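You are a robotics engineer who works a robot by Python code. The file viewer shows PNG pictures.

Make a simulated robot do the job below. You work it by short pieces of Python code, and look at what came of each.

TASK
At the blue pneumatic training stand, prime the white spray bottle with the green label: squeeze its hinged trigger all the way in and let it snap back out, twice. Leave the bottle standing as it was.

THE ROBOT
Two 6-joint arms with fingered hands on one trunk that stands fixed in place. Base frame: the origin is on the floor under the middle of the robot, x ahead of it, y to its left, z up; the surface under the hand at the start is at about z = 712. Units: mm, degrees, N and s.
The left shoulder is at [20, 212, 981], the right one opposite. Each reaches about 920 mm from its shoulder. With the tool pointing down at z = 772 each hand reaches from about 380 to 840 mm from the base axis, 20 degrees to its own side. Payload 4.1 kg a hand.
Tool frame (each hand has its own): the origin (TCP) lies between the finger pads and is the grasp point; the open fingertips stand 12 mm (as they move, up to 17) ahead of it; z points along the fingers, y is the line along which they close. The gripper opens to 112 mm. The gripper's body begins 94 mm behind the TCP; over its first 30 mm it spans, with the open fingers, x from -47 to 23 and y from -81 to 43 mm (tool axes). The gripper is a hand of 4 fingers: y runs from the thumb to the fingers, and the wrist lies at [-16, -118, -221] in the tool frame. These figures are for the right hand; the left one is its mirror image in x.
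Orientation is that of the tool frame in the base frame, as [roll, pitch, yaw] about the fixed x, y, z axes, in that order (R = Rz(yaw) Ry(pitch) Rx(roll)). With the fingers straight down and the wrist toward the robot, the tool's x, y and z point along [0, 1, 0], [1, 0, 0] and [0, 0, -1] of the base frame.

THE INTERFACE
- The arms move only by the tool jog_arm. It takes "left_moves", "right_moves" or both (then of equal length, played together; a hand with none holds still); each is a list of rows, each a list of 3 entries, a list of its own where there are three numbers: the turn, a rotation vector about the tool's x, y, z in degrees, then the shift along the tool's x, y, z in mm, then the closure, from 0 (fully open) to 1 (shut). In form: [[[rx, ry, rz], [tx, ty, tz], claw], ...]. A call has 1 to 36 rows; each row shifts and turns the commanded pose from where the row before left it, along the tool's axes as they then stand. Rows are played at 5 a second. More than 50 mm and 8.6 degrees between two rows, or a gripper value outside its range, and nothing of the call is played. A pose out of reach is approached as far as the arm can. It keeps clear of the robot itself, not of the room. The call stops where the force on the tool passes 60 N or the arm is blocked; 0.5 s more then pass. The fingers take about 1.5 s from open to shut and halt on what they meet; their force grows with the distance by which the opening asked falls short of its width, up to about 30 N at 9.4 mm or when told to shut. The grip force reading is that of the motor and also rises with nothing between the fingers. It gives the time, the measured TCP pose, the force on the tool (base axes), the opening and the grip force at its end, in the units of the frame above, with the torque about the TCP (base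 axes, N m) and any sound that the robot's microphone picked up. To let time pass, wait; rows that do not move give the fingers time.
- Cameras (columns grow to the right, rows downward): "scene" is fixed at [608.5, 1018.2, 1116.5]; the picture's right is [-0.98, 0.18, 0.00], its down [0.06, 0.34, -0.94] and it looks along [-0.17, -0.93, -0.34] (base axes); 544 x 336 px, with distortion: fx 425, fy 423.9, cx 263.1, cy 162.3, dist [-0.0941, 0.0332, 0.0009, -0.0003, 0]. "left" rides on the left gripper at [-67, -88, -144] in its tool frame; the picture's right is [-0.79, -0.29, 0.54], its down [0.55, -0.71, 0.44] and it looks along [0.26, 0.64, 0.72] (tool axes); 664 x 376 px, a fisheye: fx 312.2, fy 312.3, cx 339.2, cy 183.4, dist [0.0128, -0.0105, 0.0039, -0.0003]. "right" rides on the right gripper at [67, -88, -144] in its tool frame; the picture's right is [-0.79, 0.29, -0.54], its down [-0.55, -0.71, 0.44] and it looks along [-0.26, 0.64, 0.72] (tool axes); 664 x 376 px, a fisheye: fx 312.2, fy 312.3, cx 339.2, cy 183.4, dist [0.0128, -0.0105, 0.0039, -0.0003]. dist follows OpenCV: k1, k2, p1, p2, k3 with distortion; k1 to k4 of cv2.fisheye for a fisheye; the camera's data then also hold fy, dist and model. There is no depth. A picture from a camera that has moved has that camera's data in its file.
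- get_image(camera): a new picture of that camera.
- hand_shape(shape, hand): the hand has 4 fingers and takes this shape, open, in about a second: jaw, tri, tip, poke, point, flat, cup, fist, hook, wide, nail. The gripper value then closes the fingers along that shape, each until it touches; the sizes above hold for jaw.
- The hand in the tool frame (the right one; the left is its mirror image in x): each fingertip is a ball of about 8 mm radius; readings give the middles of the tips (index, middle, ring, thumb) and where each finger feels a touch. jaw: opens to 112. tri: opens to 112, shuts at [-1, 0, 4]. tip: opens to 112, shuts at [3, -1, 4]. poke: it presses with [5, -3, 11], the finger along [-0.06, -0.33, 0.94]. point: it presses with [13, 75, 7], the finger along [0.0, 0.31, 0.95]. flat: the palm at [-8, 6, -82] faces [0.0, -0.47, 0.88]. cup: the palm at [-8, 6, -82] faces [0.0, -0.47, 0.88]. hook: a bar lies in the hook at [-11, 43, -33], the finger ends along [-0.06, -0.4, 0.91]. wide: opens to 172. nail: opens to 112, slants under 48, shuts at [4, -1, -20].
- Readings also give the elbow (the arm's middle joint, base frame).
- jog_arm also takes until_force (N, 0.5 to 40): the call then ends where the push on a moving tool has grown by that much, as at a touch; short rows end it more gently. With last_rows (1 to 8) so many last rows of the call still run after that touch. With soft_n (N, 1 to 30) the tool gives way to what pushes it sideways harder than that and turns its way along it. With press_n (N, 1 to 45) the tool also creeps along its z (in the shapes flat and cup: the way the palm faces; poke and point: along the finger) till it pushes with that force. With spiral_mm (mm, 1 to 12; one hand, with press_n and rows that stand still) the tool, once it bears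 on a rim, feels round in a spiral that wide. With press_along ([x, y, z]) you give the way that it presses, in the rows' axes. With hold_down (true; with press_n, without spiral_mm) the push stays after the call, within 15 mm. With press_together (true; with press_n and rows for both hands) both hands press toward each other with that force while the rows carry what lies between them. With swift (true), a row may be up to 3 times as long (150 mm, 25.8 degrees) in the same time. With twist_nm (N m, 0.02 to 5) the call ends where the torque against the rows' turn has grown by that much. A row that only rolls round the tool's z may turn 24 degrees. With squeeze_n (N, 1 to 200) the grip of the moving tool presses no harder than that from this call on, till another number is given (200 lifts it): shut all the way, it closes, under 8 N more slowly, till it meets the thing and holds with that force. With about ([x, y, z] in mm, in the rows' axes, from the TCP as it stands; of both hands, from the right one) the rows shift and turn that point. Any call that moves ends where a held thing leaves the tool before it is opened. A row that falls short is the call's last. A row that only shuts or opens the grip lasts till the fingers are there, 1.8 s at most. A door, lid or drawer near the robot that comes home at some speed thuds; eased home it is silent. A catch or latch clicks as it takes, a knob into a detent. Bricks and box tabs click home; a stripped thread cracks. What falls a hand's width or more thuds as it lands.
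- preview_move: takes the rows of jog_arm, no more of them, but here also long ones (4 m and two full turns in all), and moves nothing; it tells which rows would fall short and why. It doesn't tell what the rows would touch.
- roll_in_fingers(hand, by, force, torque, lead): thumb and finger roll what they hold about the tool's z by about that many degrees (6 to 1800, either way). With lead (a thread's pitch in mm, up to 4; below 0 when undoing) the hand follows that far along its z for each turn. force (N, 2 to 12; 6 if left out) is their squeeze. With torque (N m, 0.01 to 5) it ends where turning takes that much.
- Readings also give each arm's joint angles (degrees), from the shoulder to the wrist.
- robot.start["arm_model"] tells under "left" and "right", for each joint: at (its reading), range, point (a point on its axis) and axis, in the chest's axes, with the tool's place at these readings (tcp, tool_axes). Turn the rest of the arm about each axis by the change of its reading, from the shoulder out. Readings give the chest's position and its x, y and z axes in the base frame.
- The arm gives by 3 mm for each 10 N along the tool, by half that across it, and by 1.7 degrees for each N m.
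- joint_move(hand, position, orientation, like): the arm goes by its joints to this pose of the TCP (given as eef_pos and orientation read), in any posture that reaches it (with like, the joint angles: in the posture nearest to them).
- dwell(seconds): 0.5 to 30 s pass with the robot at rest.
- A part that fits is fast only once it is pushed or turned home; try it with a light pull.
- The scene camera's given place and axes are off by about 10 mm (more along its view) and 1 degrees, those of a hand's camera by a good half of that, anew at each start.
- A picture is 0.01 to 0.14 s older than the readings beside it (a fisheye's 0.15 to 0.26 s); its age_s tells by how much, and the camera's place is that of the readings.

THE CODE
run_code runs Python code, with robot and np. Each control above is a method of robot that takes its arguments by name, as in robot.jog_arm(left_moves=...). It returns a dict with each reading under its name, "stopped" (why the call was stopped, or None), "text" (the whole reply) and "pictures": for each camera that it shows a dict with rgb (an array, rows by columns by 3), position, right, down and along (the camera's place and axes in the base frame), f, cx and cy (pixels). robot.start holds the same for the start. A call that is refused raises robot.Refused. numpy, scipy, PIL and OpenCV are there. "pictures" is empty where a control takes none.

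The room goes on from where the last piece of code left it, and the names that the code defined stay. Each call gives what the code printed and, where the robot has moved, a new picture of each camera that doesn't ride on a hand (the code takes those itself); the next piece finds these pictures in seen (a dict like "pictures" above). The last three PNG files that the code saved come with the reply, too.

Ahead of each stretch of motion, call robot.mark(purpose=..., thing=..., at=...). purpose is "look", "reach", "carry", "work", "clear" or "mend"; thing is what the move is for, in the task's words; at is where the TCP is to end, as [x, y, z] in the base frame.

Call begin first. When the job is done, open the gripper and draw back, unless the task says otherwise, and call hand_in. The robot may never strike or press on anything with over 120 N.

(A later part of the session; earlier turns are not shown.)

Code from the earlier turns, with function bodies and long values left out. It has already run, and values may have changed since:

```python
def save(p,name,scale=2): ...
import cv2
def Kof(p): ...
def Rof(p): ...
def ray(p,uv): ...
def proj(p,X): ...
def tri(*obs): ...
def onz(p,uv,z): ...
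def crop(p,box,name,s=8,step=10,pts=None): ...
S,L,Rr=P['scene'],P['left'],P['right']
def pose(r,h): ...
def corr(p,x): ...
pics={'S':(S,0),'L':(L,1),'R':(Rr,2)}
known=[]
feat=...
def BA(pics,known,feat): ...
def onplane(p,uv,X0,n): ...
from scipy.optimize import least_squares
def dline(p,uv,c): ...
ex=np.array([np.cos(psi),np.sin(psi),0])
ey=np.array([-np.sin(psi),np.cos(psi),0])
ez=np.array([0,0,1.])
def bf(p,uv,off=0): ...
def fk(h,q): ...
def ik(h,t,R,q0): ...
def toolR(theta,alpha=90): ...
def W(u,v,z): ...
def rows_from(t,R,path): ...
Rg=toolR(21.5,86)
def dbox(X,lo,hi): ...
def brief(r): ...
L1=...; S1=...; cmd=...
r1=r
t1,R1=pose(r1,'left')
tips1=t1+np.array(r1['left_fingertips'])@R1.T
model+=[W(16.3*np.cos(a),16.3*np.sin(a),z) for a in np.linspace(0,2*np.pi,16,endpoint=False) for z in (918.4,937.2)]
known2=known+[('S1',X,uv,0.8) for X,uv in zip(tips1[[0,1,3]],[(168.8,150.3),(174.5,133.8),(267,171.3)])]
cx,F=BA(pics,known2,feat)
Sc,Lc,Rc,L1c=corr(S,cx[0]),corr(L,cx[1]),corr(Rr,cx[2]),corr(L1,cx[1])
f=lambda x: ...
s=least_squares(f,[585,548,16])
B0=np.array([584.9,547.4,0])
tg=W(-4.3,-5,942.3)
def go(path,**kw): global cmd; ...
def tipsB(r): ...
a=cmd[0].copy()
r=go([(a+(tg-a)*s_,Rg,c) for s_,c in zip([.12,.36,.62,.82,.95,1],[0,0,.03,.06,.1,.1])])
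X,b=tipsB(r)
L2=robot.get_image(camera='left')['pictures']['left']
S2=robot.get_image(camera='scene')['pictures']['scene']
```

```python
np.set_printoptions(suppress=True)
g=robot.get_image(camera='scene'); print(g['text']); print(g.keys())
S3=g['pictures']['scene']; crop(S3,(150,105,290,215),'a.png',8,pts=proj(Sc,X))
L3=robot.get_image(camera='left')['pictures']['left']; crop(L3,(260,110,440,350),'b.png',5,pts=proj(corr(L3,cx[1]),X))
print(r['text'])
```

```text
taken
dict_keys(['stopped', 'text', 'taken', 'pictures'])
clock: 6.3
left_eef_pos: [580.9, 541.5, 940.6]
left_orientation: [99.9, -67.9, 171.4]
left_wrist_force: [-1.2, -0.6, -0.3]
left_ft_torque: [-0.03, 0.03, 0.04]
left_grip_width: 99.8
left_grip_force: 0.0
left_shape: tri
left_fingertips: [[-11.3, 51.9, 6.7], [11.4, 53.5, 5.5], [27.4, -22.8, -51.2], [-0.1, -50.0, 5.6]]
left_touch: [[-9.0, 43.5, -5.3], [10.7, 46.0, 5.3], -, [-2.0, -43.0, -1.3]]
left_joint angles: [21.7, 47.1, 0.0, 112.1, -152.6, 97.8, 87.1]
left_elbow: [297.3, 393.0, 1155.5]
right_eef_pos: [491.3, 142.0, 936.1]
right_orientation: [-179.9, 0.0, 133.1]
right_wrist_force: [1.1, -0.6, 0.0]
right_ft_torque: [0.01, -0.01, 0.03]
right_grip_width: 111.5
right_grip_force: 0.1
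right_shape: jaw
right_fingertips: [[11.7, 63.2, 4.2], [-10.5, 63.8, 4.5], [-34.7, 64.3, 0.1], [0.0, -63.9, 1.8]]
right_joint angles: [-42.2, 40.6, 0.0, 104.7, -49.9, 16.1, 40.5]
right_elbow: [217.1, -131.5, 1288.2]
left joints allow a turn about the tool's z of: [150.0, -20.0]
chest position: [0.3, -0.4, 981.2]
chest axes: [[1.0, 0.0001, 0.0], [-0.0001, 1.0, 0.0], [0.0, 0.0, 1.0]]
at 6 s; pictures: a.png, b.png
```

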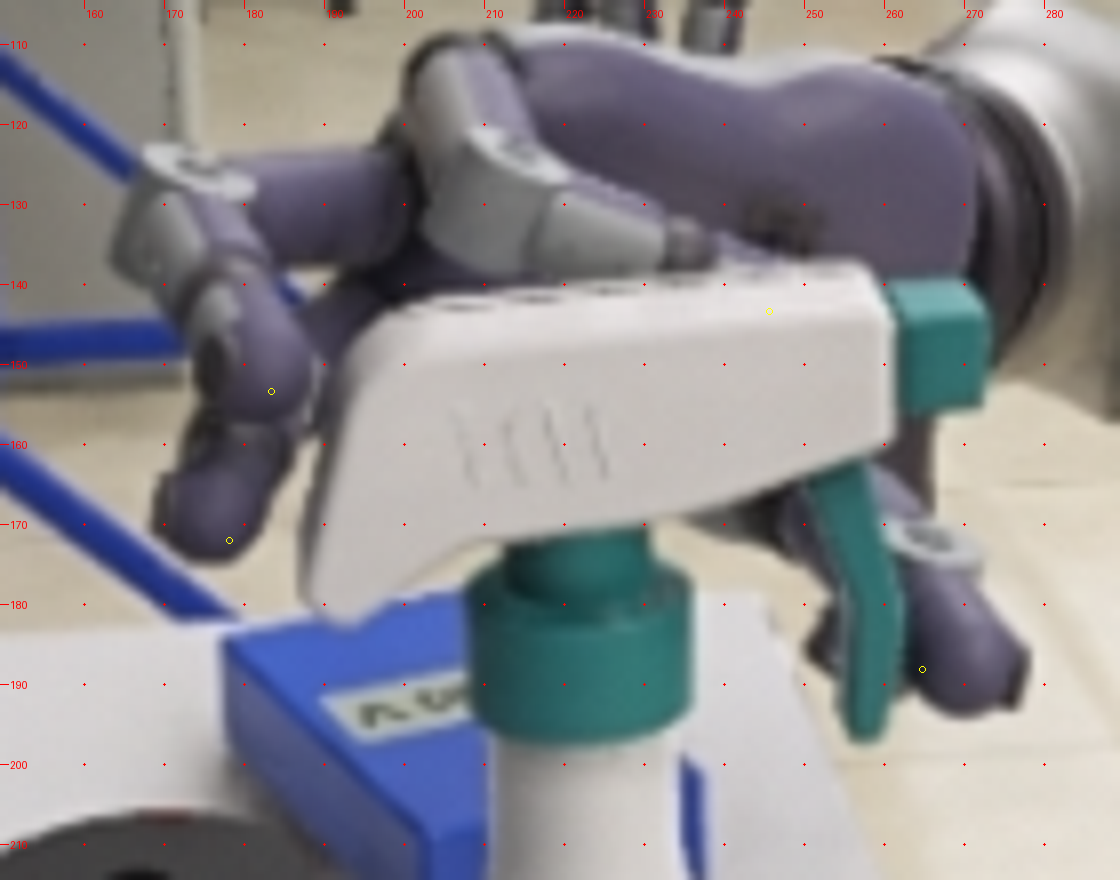

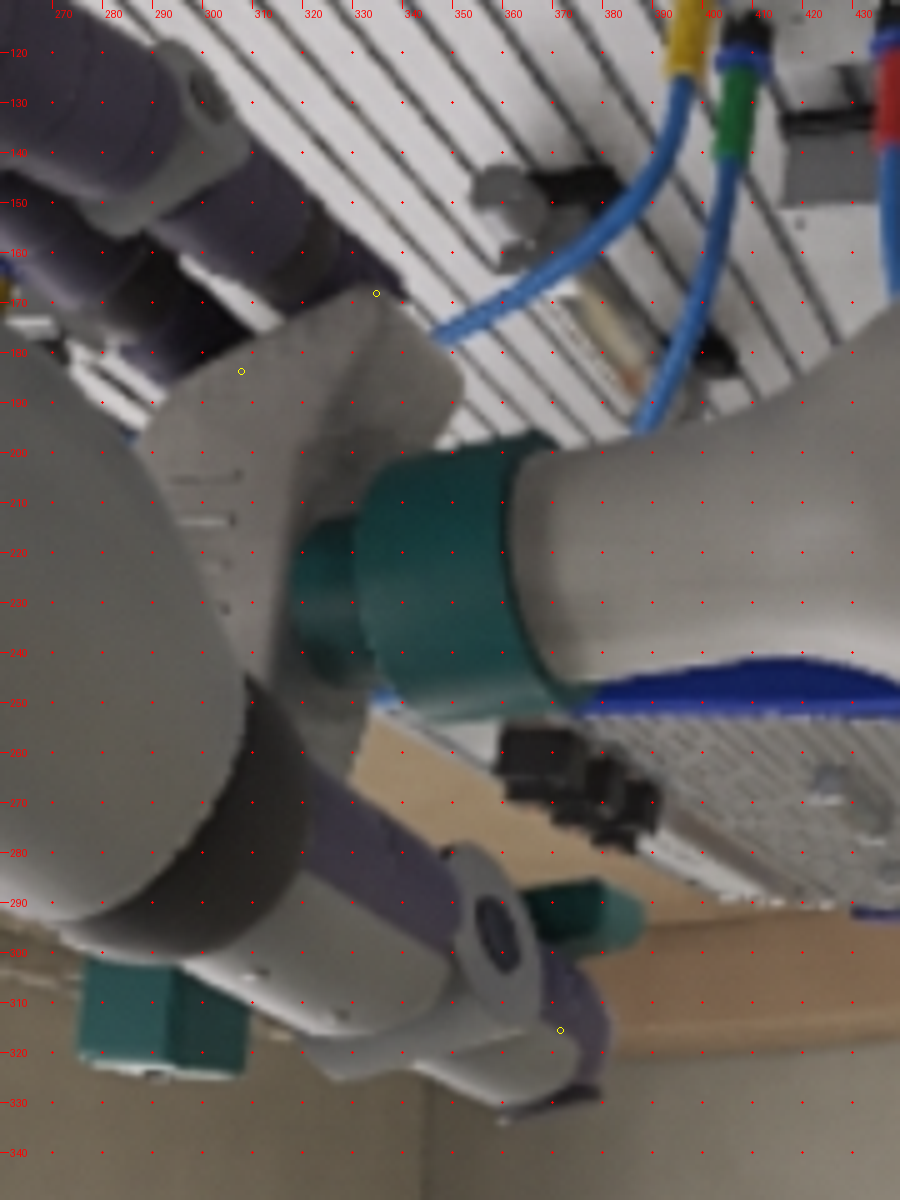

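```python
def sq(d,w):
    T=np.array([-52.0+d,923.6]);Fm=np.array([44.2,961.4]);m=(T+Fm)/2;th=np.degrees(np.arctan2(*(Fm-T)[::-1]))
    return (W(m[0],-5-d/18,m[1]),toolR(th,86),1-w/111.5)
robot.mark(purpose='work',thing='trigger of the spray bottle, first squeeze',at=sq(18,60)[0].round(0).tolist())
r=go([sq(0,93),sq(0,87),sq(2.5,83),sq(6,79),sq(9.5,75),sq(12,72)])
def look(r,tag):
    X,b=tipsB(r); print(b)
    Sx=robot.get_image(camera='scene')['pictures']['scene']; crop(Sx,(150,105,290,215),'a.png',8,pts=proj(Sc,X))
    Lx=robot.get_image(camera='left')['pictures']['left']; crop(Lx,(260,110,440,350),'b.png',5,pts=proj(corr(Lx,cx[1]),X))
    shots[tag]=(Sx,Lx,r)
shots={}
look(r,'half')
```

```text
clock: 9.3
left_eef_pos: [587.4, 541.7, 940.9]
left_orientation: [98.8, -65.3, 172.3]
left_wrist_force: [0.7, -0.2, -2.4]
left_ft_torque: [-0.02, -0.03, 0.02]
left_grip_width: 75.9
left_grip_force: 14.9
left_shape: tri
left_fingertips: [[-10.2, 44.0, 4.7], [11.6, 46.9, 4.2], [27.1, -24.1, -63.3], [-0.1, -44.5, 4.7]]
left_touch: [[-8.4, 38.0, 4.8], [11.4, 41.7, 3.8], -, [-0.1, -38.9, 4.2]]
left_joint angles: [21.5, 48.6, 0.0, 109.9, -152.8, 98.9, 88.7]
left_elbow: [303.8, 392.3, 1146.9]
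left joints allow a turn about the tool's z of: [150.0, -20.0]
heard: click
stopped: None cmd [587.2 541.8 942.5]
[[ 46.7  -1.8 949.5]
 [ 40.4  -0.8 970.5]
 [-32.7 -67.  959.6]
 [-38.   -1.1 922.1]]
at 9 s; pictures: scene, a.png, b.png
```

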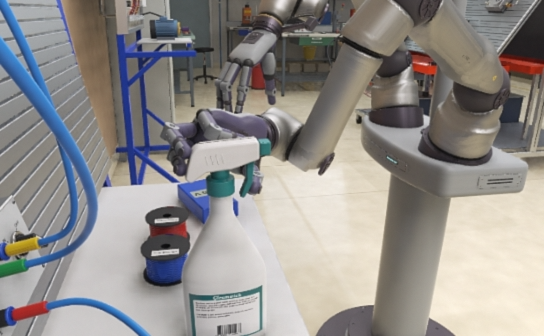

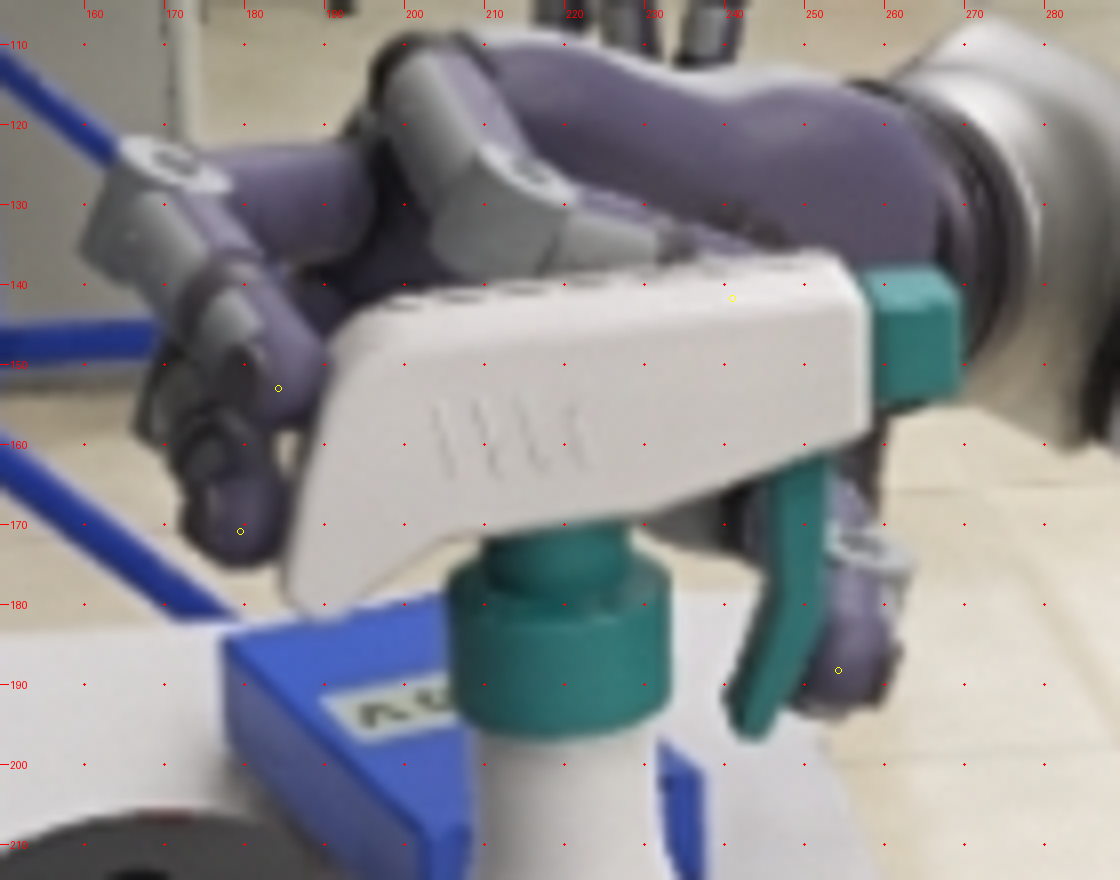

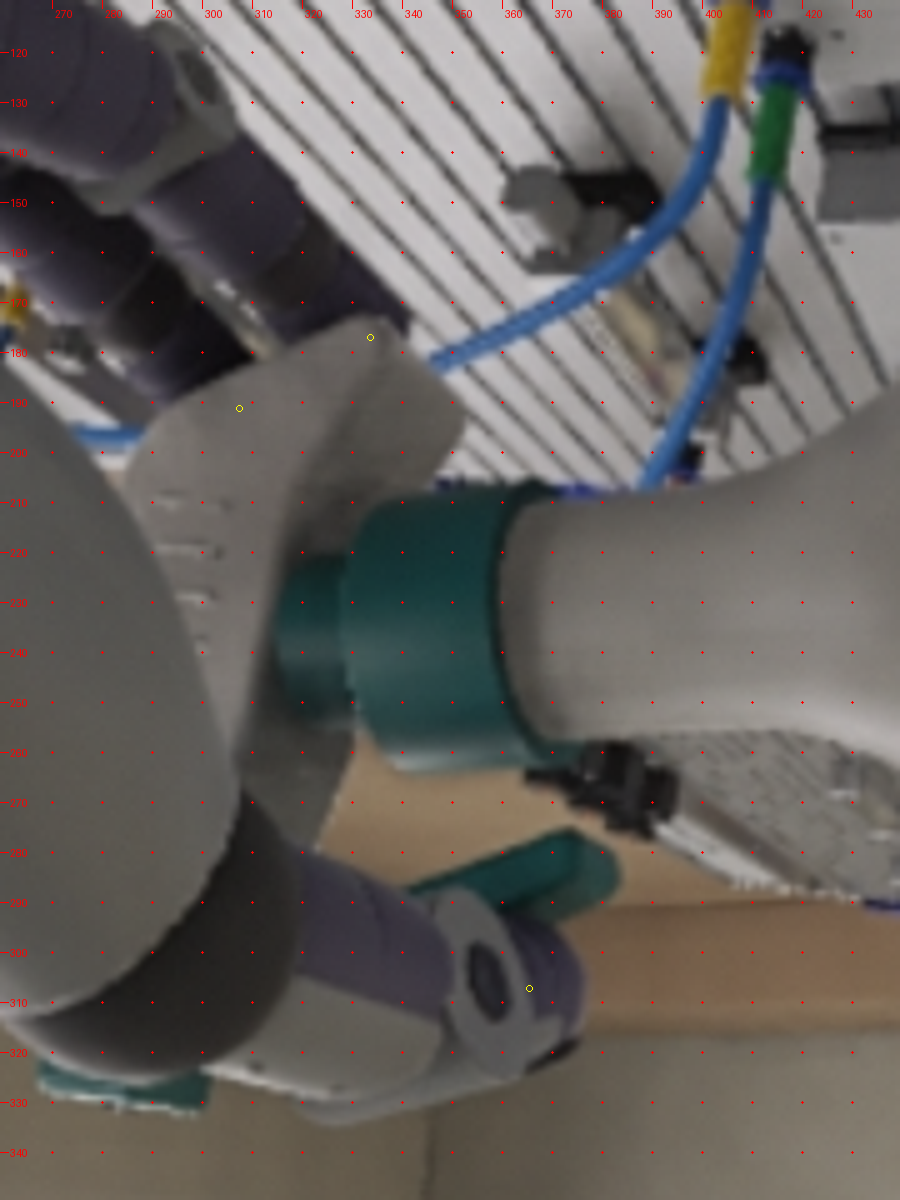

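```python
t_,R_=cmd
r=go([(t_,R_,1-68/111.5),(t_,R_,1-64/111.5),(t_,R_,1-64/111.5)])
look(r,'full1')
```

```text
clock: 10.5
left_eef_pos: [587.4, 541.8, 941.3]
left_orientation: [98.6, -65.1, 172.6]
left_wrist_force: [-0.1, -0.5, -1.1]
left_mean force: [-0.15, 0.06, -1.27]
left_ft_torque: [0.02, 0.0, -0.01]
left_grip_width: 68.7
left_grip_force: 18.4
left_shape: tri
left_fingertips: [[-9.8, 42.4, 4.0], [11.3, 45.2, 3.4], [27.7, -23.3, -62.9], [0.1, -43.9, 3.0]]
left_touch: [[-9.0, 36.7, 5.1], [10.8, 40.6, 4.2], -, [-0.1, -38.0, 3.2]]
left_joint angles: [21.5, 48.6, 0.0, 109.9, -152.8, 99.0, 88.7]
left_elbow: [303.8, 392.3, 1146.9]
left joints allow a turn about the tool's z of: [150.0, -20.0]
stopped: None cmd [587.2 541.8 942.5]
[[ 45.   -2.3 949.8]
 [ 38.8  -1.5 970.2]
 [-32.1 -66.6 960.7]
 [-37.6  -2.7 922.9]]
at 11 s; pictures: scene, a.png, b.png
```

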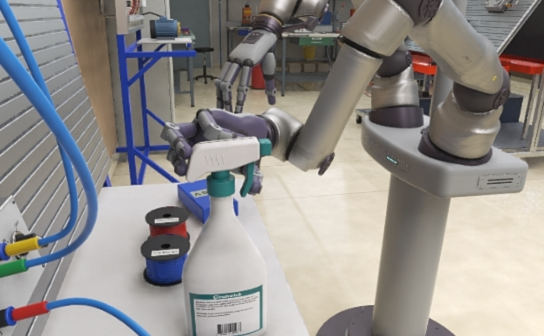

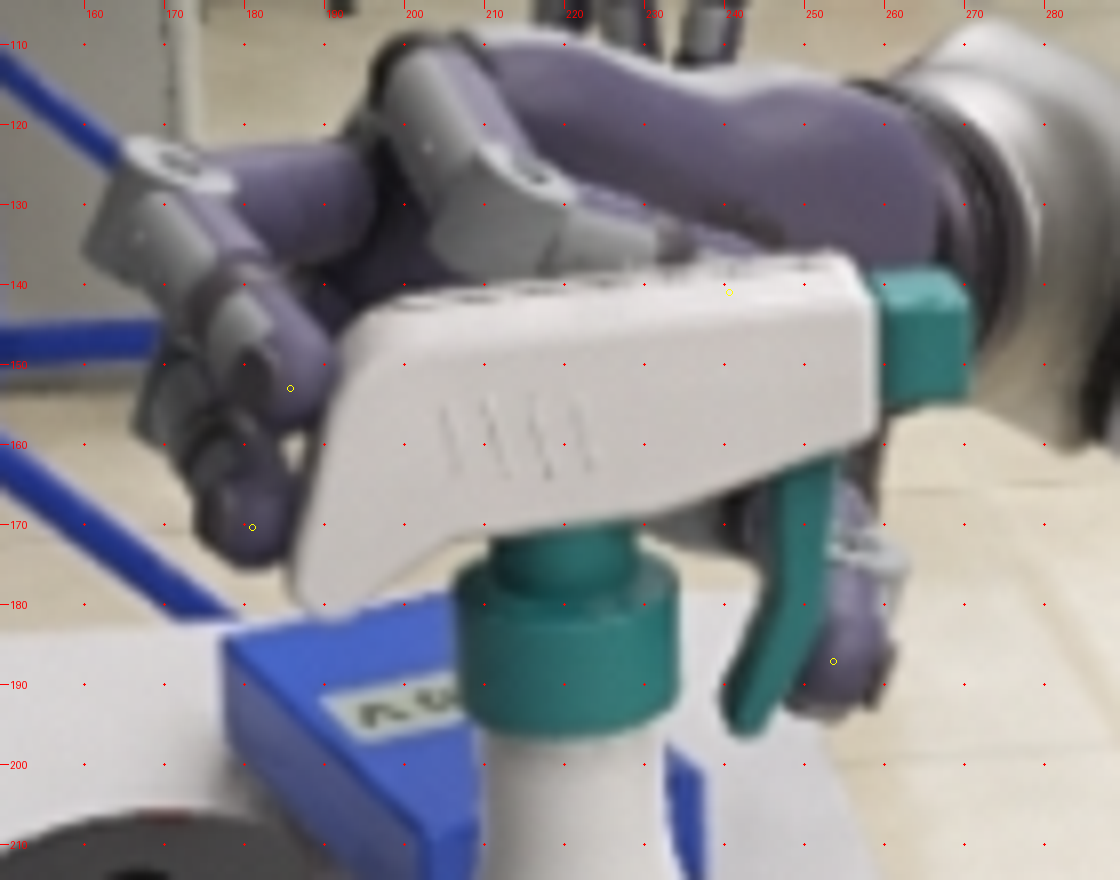

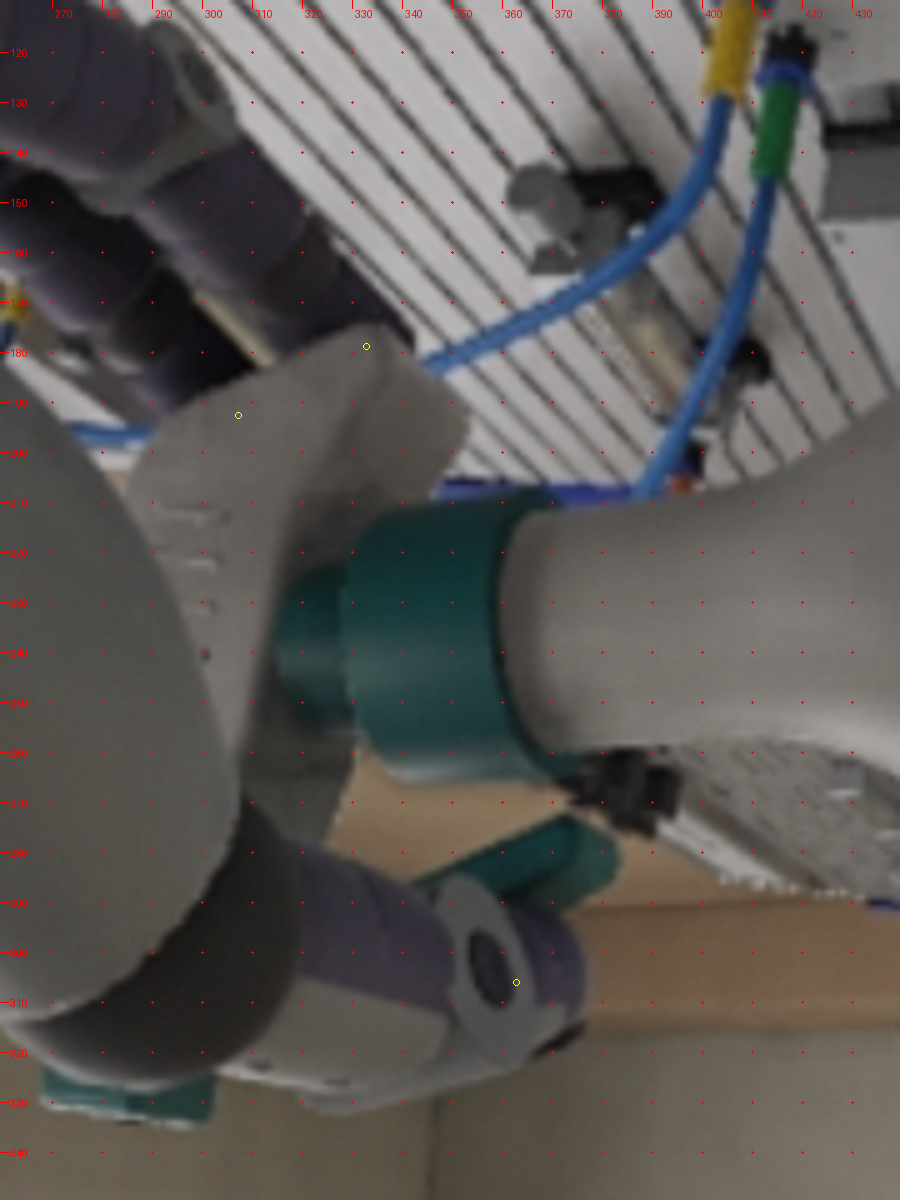

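```python
r=go([(t_,R_,1-58/111.5),(t_,R_,1-53/111.5),(t_,R_,1-53/111.5)])
look(r,'full1b')
def trig(Sx):
    im=Sx['rgb'].astype(float); gmask=np.clip((im[...,1]-im[...,0]-5)/45,0,1)
    out=[]
    # collar centre, nozzle centre, trigger centre line
    def cen(y,x0,x1):
        w=gmask[y,x0:x1]; return (w*np.arange(x0,x1)).sum()/w.sum()
    col=np.mean([cen(y,200,237) for y in range(183,190)]); noz=np.mean([cen(y,254,278) for y in range(146,152)])
    up=np.mean([cen(y,238,268) for y in range(165,170)]); lo=np.mean([cen(y,237,268) for y in range(189,194)])
    return dict(collar=round(col,2),nozzle=round(noz,2),tip_from_collar=round(lo-col,2),angle=round(np.degrees(np.arctan2(lo-up,24)),1))
print('rest',trig(S3))
for k,v in shots.items(): print(k,trig(v[0]))
```

```text
clock: 11.6
left_eef_pos: [587.4, 541.8, 941.3]
left_orientation: [98.6, -65.1, 172.6]
left_wrist_force: [0.6, -0.3, -1.6]
left_mean force: [0.37, 0.02, -1.61]
left_ft_torque: [0.0, -0.04, -0.01]
left_grip_width: 65.4
left_grip_force: 30.4
left_shape: tri
left_fingertips: [[-9.8, 40.7, 5.3], [11.3, 45.2, 3.4], [27.7, -23.3, -62.9], [0.1, -43.9, 3.0]]
left_touch: [[-8.7, 37.0, 4.2], [11.0, 40.6, 3.8], -, [0.5, -39.3, 2.9]]
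left_joint angles: [21.5, 48.6, 0.0, 109.9, -152.8, 99.0, 88.8]
left_elbow: [303.8, 392.3, 1146.9]
left joints allow a turn about the tool's z of: [150.0, -20.0]
stopped: None cmd [587.2 541.8 942.5]
[[ 43.5  -1.  949. ]
 [ 38.8  -1.5 970.2]
 [-32.1 -66.6 960.7]
 [-37.6  -2.7 922.9]]
rest {'collar': np.float64(220.93), 'nozzle': np.float64(267.72), 'tip_from_collar': np.float64(37.3), 'angle': np.float64(6.7)}
half {'collar': np.float64(219.32), 'nozzle': np.float64(264.36), 'tip_from_collar': np.float64(26.2), 'angle': np.float64(-9.8)}
full1 {'collar': np.float64(219.98), 'nozzle': np.float64(265.49), 'tip_from_collar': np.float64(24.93), 'angle': np.float64(-12.5)}
full1b {'collar': np.float64(220.0), 'nozzle': np.float64(265.49), 'tip_from_collar': np.float64(25.02), 'angle': np.float64(-12.4)}
at 12 s; pictures: scene, a.png, b.png
```

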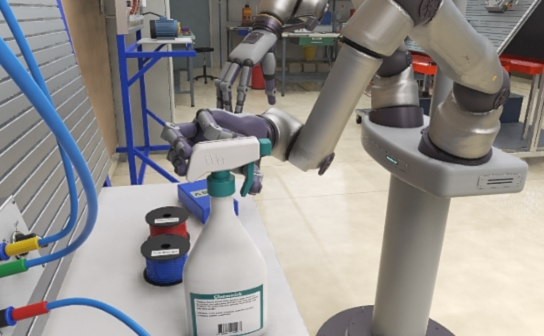

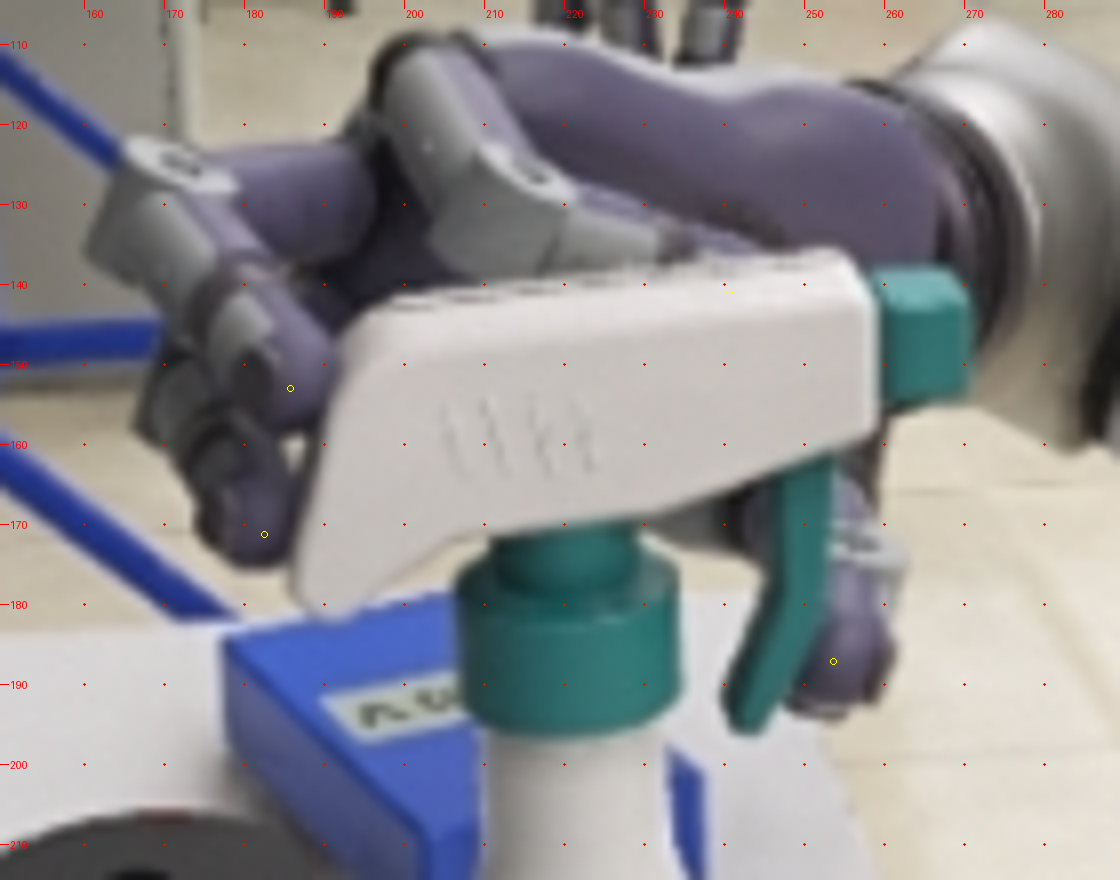

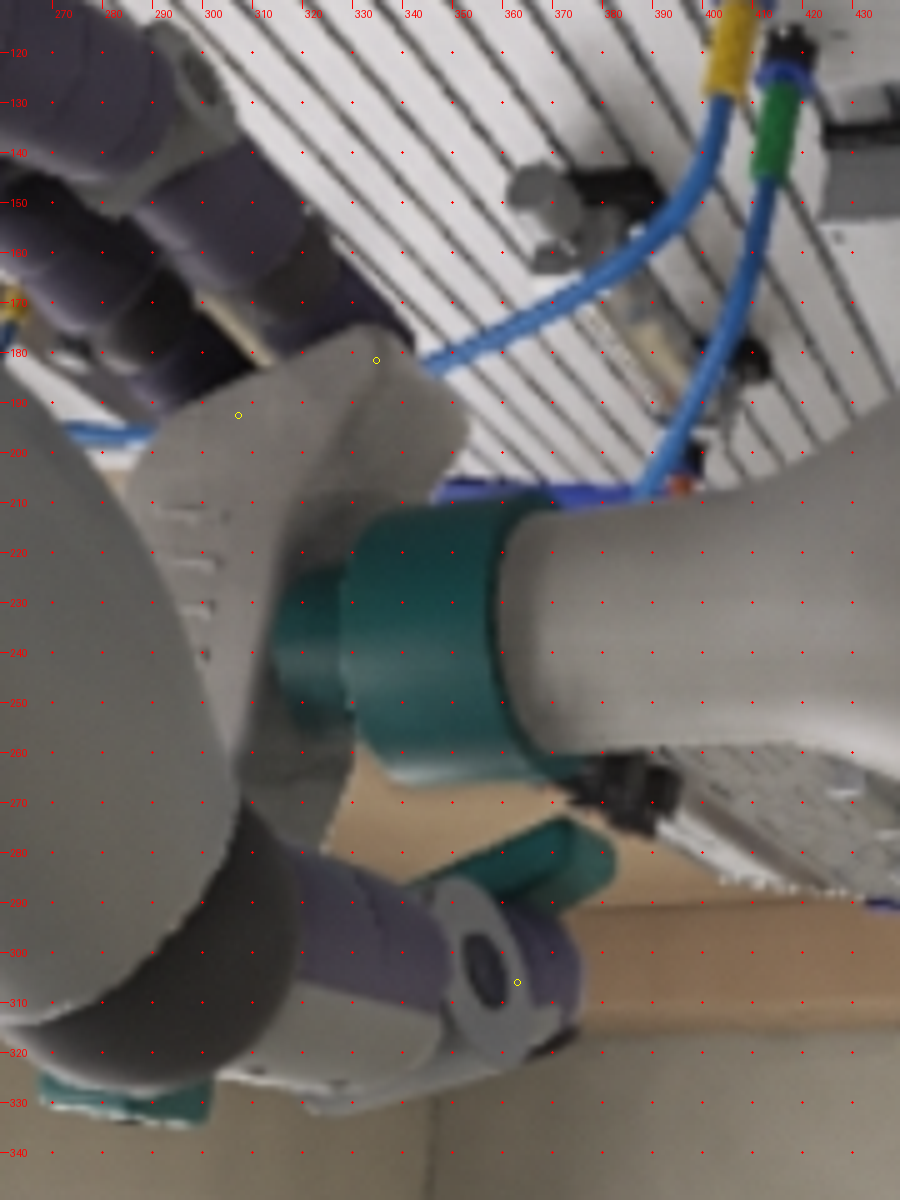

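```python
robot.mark(purpose='work',thing='trigger of the spray bottle, let it snap out',at=sq(0,100)[0].round(0).tolist())
r=go([sq(6,100),sq(0,100)])
look(r,'rel1'); print('rest',trig(S3)); print(trig(shots['rel1'][0]))
```

```text
clock: 13.2
left_eef_pos: [580.9, 542.0, 942.8]
left_orientation: [100.1, -68.0, 171.2]
left_wrist_force: [0.4, -0.6, -0.1]
left_ft_torque: [-0.01, 0.03, 0.0]
left_grip_width: 99.0
left_grip_force: 0.1
left_shape: tri
left_fingertips: [[-10.3, 58.3, 3.7], [11.5, 58.5, 3.5], [27.1, -21.4, -46.0], [-0.6, -58.6, 3.6]]
left_joint angles: [21.6, 47.2, 0.0, 111.9, -152.5, 97.7, 87.0]
left_elbow: [296.6, 394.9, 1155.4]
left joints allow a turn about the tool's z of: [150.0, -20.0]
stopped: None cmd [581.2 542.3 942.5]
[[ 53.9  -2.2 954.5]
 [ 46.   -0.9 974.8]
 [-35.2 -49.3 963.1]
 [-58.3  -1.8 920.4]]
rest {'collar': np.float64(220.93), 'nozzle': np.float64(267.72), 'tip_from_collar': np.float64(37.3), 'angle': np.float64(6.7)}
{'collar': np.float64(220.62), 'nozzle': np.float64(266.95), 'tip_from_collar': np.float64(37.18), 'angle': np.float64(6.1)}
at 13 s; pictures: scene, a.png, b.png
```

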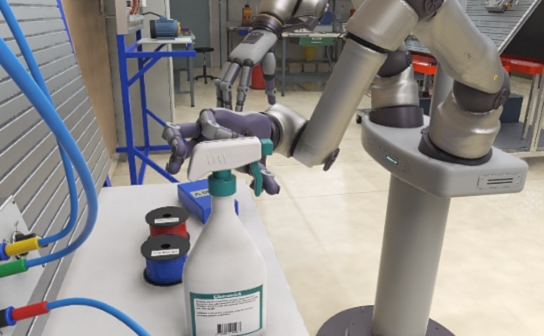

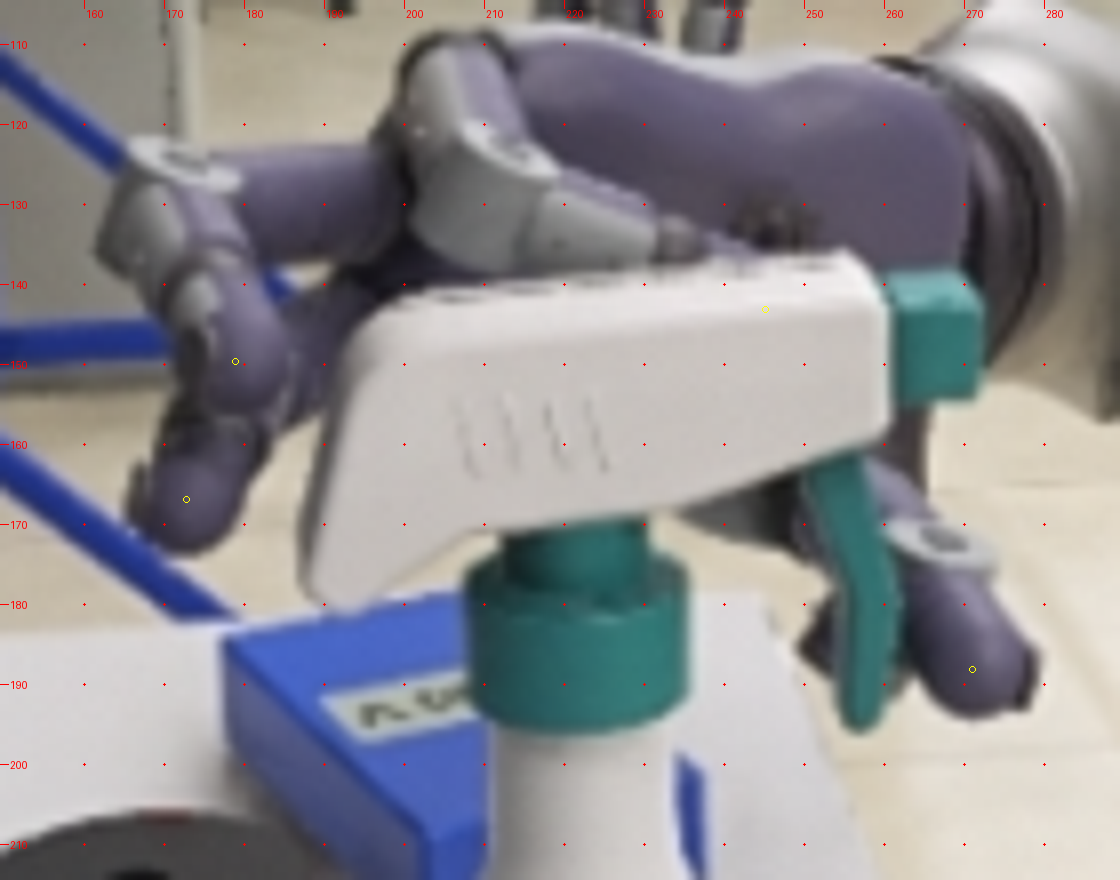

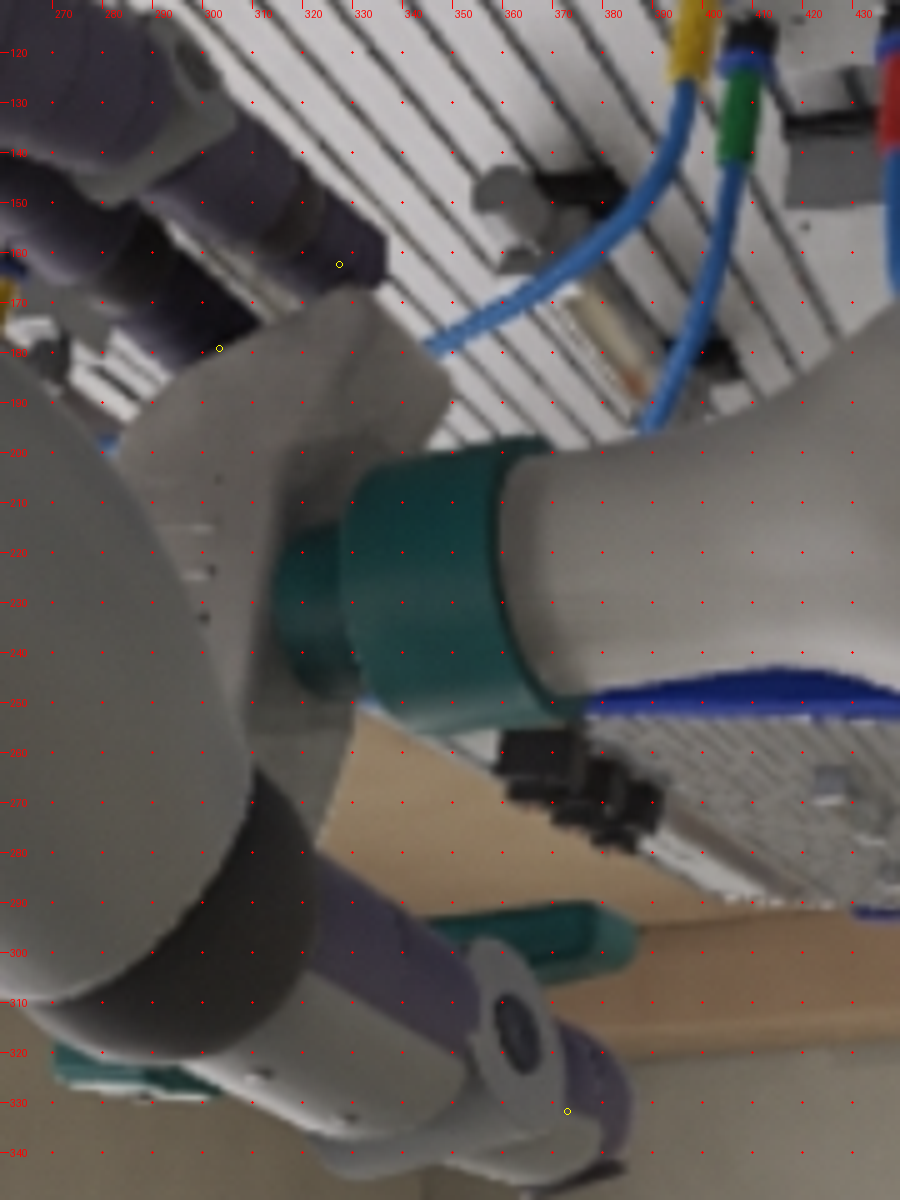

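```python
look(r,'rel1b'); S4,L4,_=shots['rel1b']; print(trig(S4))
def shift(A,B,box):
    x0,y0,x1,y1=box; a=cv2.cvtColor(A['rgb'],cv2.COLOR_RGB2GRAY).astype(np.float32); b=cv2.cvtColor(B['rgb'],cv2.COLOR_RGB2GRAY).astype(np.float32)
    M=np.array([[1,0,x0],[0,1,y0]],np.float32)
    cc,M=cv2.findTransformECC(a[y0:y1,x0:x1].copy(),b,M,cv2.MOTION_TRANSLATION,(3,100,1e-6),None,1)
    return round(float(M[0,2]-x0),2),round(float(M[1,2]-y0),2),round(cc,3)
for k,v in shots.items(): print(k,'collar',shift(S3,v[0],(211,165,234,203)),'label',shift(S3,v[0],(188,285,262,333)),'spool',shift(S3,v[0],(140,205,180,280)))
R4=robot.get_image(camera='right')['pictures']['right']; print('right cam label',shift(Rr,R4,(205,8,250,48)))
```

```text
[[ 53.9  -2.2 954.5]
 [ 46.   -0.9 974.8]
 [-35.2 -49.3 963.1]
 [-58.3  -1.8 920.4]]
{'collar': np.float64(220.54), 'nozzle': np.float64(266.92), 'tip_from_collar': np.float64(37.24), 'angle': np.float64(6.0)}
half collar (-2.8, -0.76, 0.99) label (-0.51, -0.77, 0.972) spool (0.0, -0.01, 1.0)
full1 collar (-1.71, -0.75, 0.986) label (-0.15, -1.64, 0.978) spool (0.0, -0.01, 1.0)
full1b collar (-1.61, -0.87, 0.986) label (0.45, -1.97, 0.965) spool (0.0, -0.0, 1.0)
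rel1 collar (-0.26, -1.25, 0.996) label (-0.14, -2.02, 0.982) spool (-0.0, -0.0, 1.0)
rel1b collar (-0.26, -1.28, 0.996) label (-0.15, -2.01, 0.982) spool (-0.0, -0.0, 1.0)
right cam label (-11.5, 8.65, 0.234)
at 13 s; pictures: a.png, b.png
```

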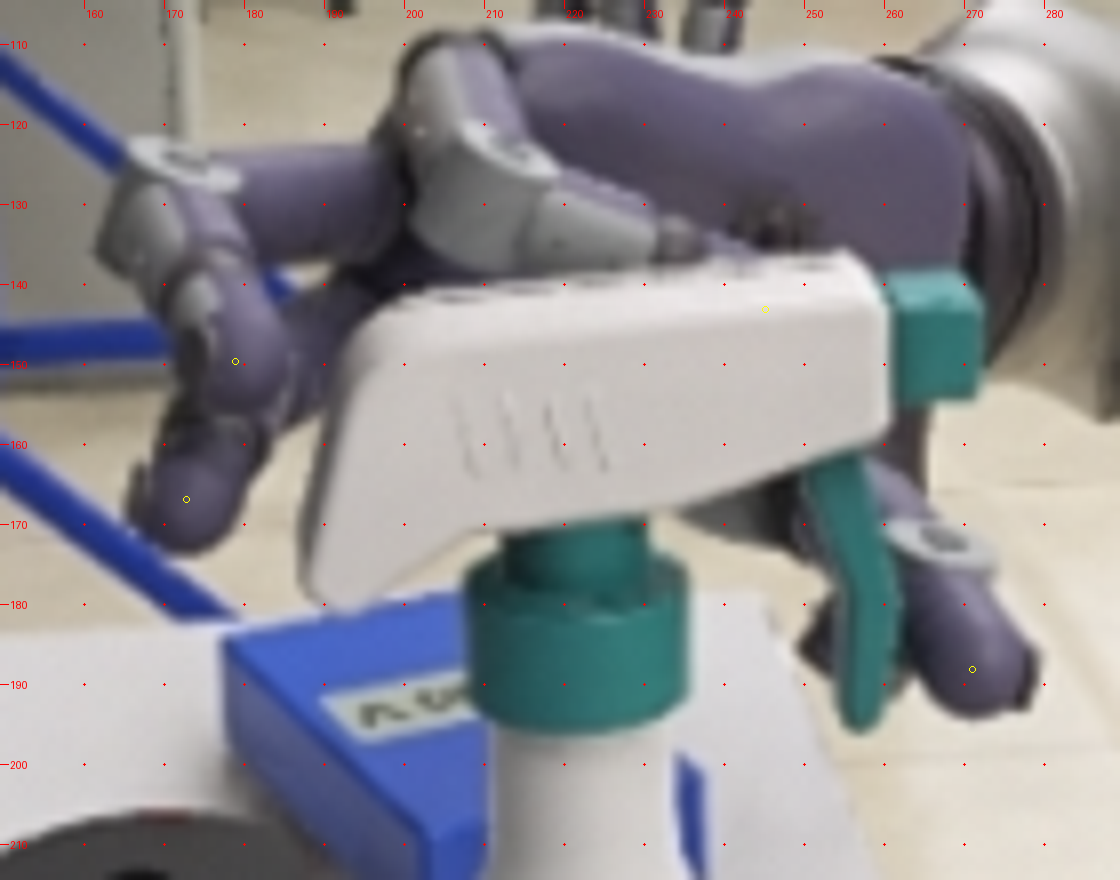

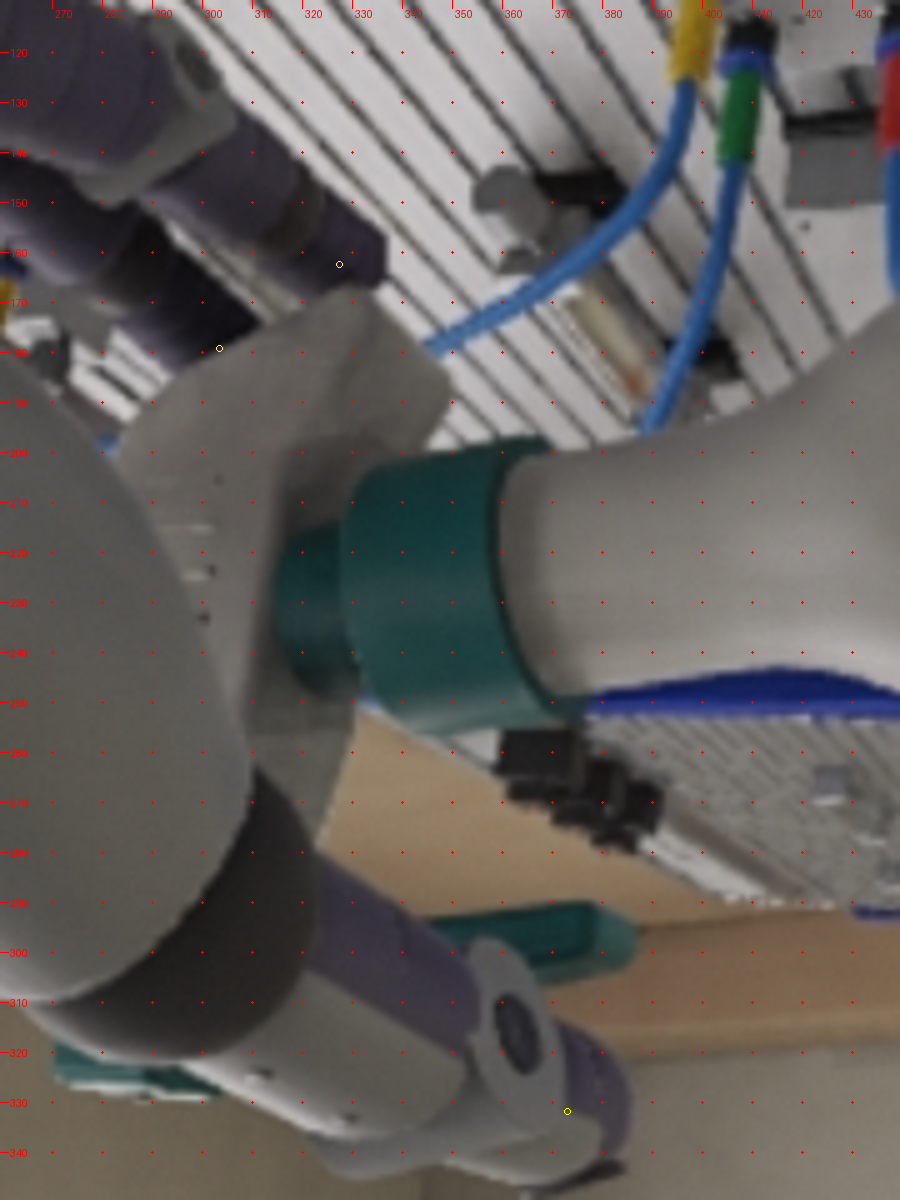

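```python
def sq2(d,w):
    t,R,c=sq(d,w); return (t+ey*(-2.0+d/18)-ez*(0.6+d/12),R,c)
robot.mark(purpose='work',thing='trigger of the spray bottle, second squeeze',at=sq2(11.5,60)[0].round(0).tolist())
r=go([sq2(0,92),sq2(1,85),sq2(5,78),sq2(9,71),sq2(11.5,64),sq2(11.5,57)])
look(r,'full2'); print(trig(shots['full1b'][0])); print(trig(shots['full2'][0]))
v=shots['full2']; print('collar',shift(S3,v[0],(211,165,234,203)),'label',shift(S3,v[0],(188,285,262,333)))
```

```text
clock: 15.2
left_eef_pos: [587.6, 538.5, 941.1]
left_orientation: [98.9, -65.3, 172.3]
left_wrist_force: [1.7, 0.9, 0.3]
left_ft_torque: [-0.01, -0.21, 0.0]
left_grip_width: 72.8
left_grip_force: 29.9
left_shape: tri
left_fingertips: [[-10.2, 39.6, 4.4], [10.8, 43.2, 4.2], [27.5, -23.4, -56.3], [-1.7, -45.8, 4.0]]
left_touch: [[-8.9, 35.0, 3.7], [12.6, 38.0, 3.8], -, [-1.4, -40.3, 4.2]]
left_joint angles: [21.2, 48.7, 0.0, 110.1, -152.4, 99.1, 88.9]
left_elbow: [301.7, 389.7, 1146.8]
left joints allow a turn about the tool's z of: [150.0, -20.0]
heard: click
stopped: None cmd [587.  540.5 940.9]
[[ 42.8  -5.3 947.9]
 [ 37.4  -4.  968.5]
 [-31.8 -63.2 960.1]
 [-38.5  -5.2 920.4]]
{'collar': np.float64(220.0), 'nozzle': np.float64(265.49), 'tip_from_collar': np.float64(25.02), 'angle': np.float64(-12.4)}
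{'collar': np.float64(220.93), 'nozzle': np.float64(266.92), 'tip_from_collar': np.float64(24.84), 'angle': np.float64(-14.1)}
collar (0.15, -1.98, 0.969) label (-0.07, -2.47, 0.981)
at 15 s; pictures: scene, a.png, b.png
```

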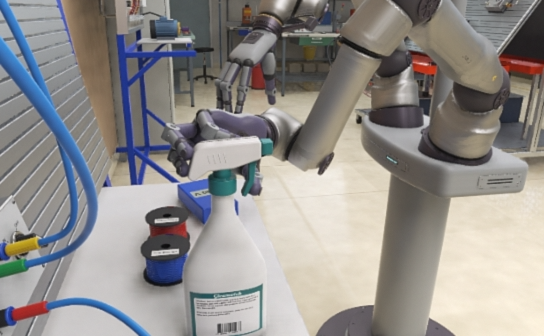

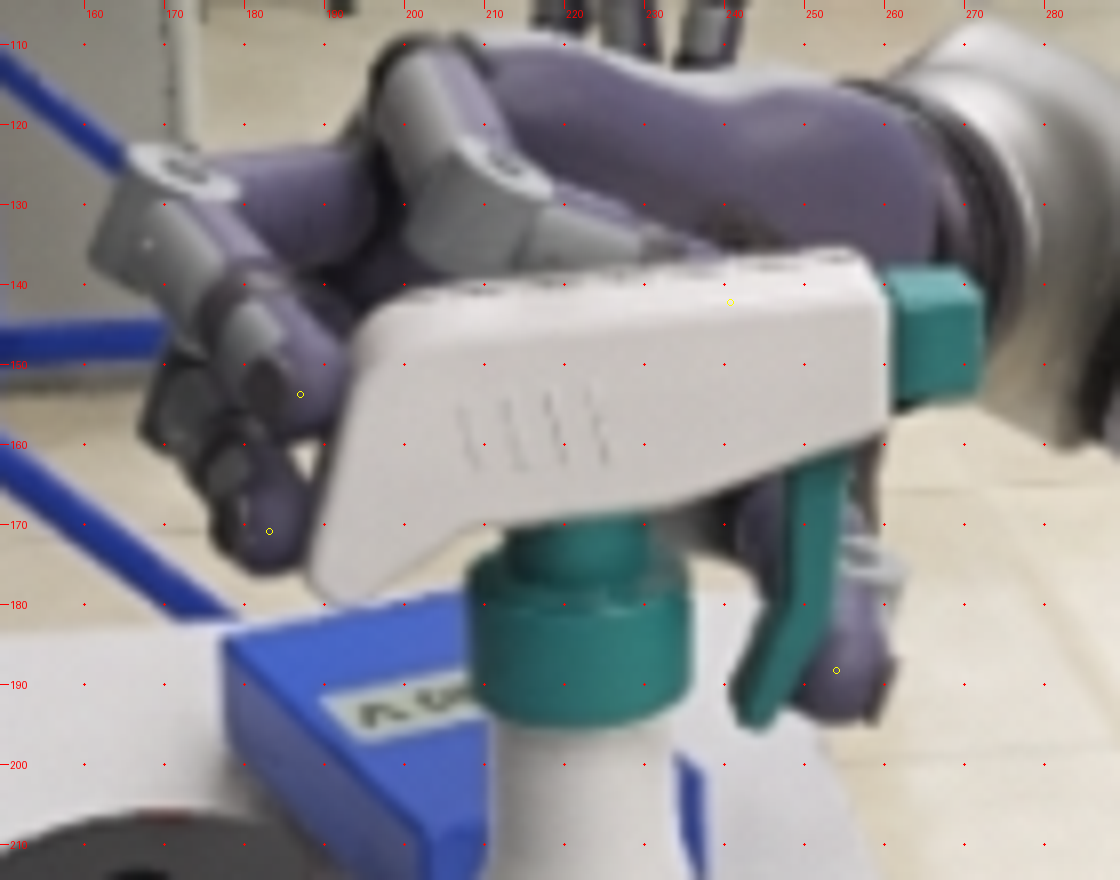

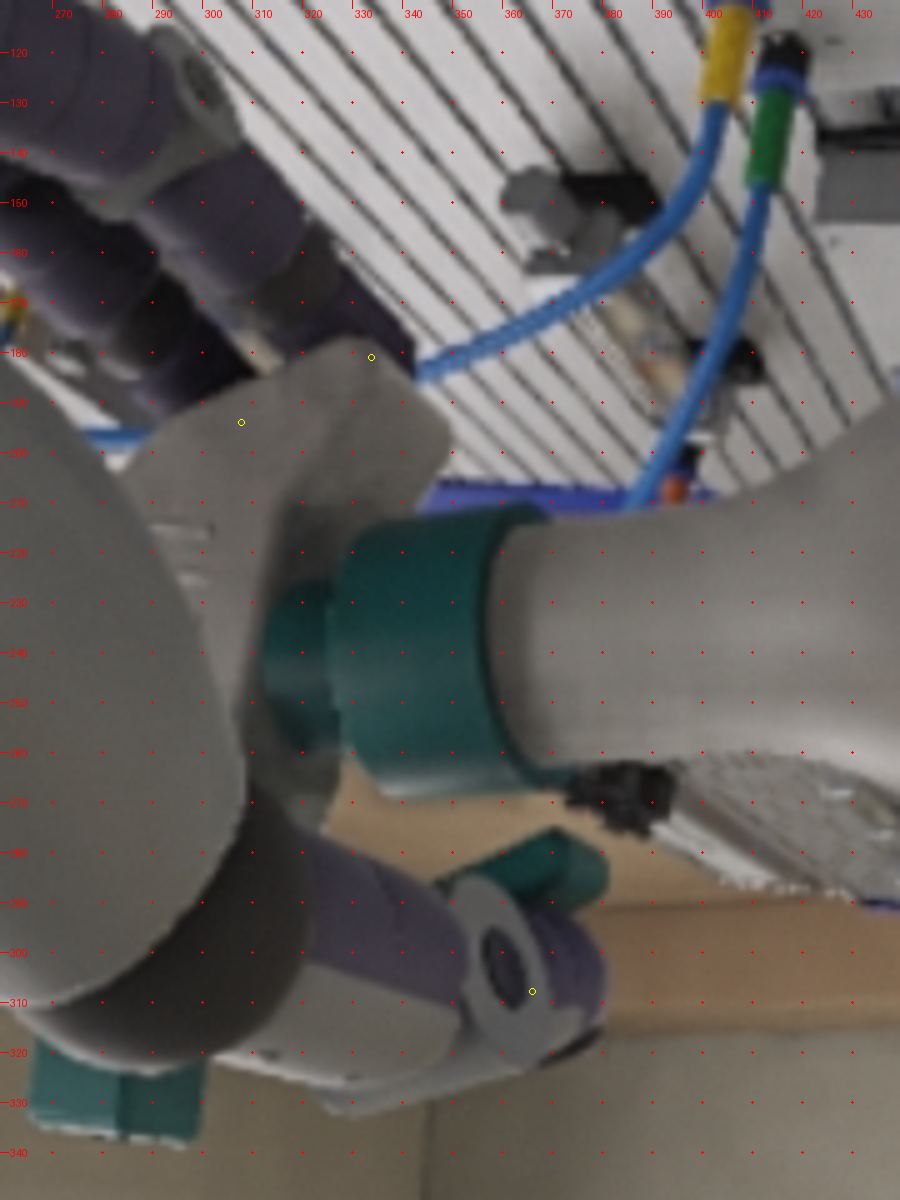

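```python
robot.mark(purpose='work',thing='trigger of the spray bottle, let it snap out',at=sq2(0,100)[0].round(0).tolist())
r=go([sq2(6,111.5),sq2(0,111.5)])
look(r,'rel2'); v=shots['rel2']; print('rest',trig(S3)); print(trig(v[0]))
print('collar',shift(S3,v[0],(211,165,234,203)),'label',shift(S3,v[0],(188,285,262,333)))
```

```text
clock: 16.2
left_eef_pos: [580.9, 538.8, 943.7]
left_orientation: [99.7, -68.2, 171.6]
left_wrist_force: [-0.2, -0.9, -0.3]
left_ft_torque: [0.02, 0.01, 0.0]
left_grip_width: 101.5
left_grip_force: 0.0
left_shape: tri
left_fingertips: [[-10.4, 59.2, 3.9], [11.2, 58.9, 4.5], [27.5, -22.1, -51.7], [-0.8, -60.0, 4.0]]
left_joint angles: [21.3, 47.3, 0.0, 112.1, -152.3, 98.0, 86.6]
left_elbow: [298.1, 393.0, 1156.2]
left joints allow a turn about the tool's z of: [150.0, -20.0]
stopped: None cmd [581.2 540.3 941.9]
[[ 54.7  -5.2 955.5]
 [ 46.5  -3.2 975.4]
 [-36.2 -58.2 964.4]
 [-59.7  -4.5 920.7]]
rest {'collar': np.float64(220.93), 'nozzle': np.float64(267.72), 'tip_from_collar': np.float64(37.3), 'angle': np.float64(6.7)}
{'collar': np.float64(220.67), 'nozzle': np.float64(266.94), 'tip_from_collar': np.float64(37.13), 'angle': np.float64(6.1)}
collar (-0.23, -1.39, 0.996) label (-0.18, -2.24, 0.979)
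at 17 s; pictures: scene, a.png, b.png
```

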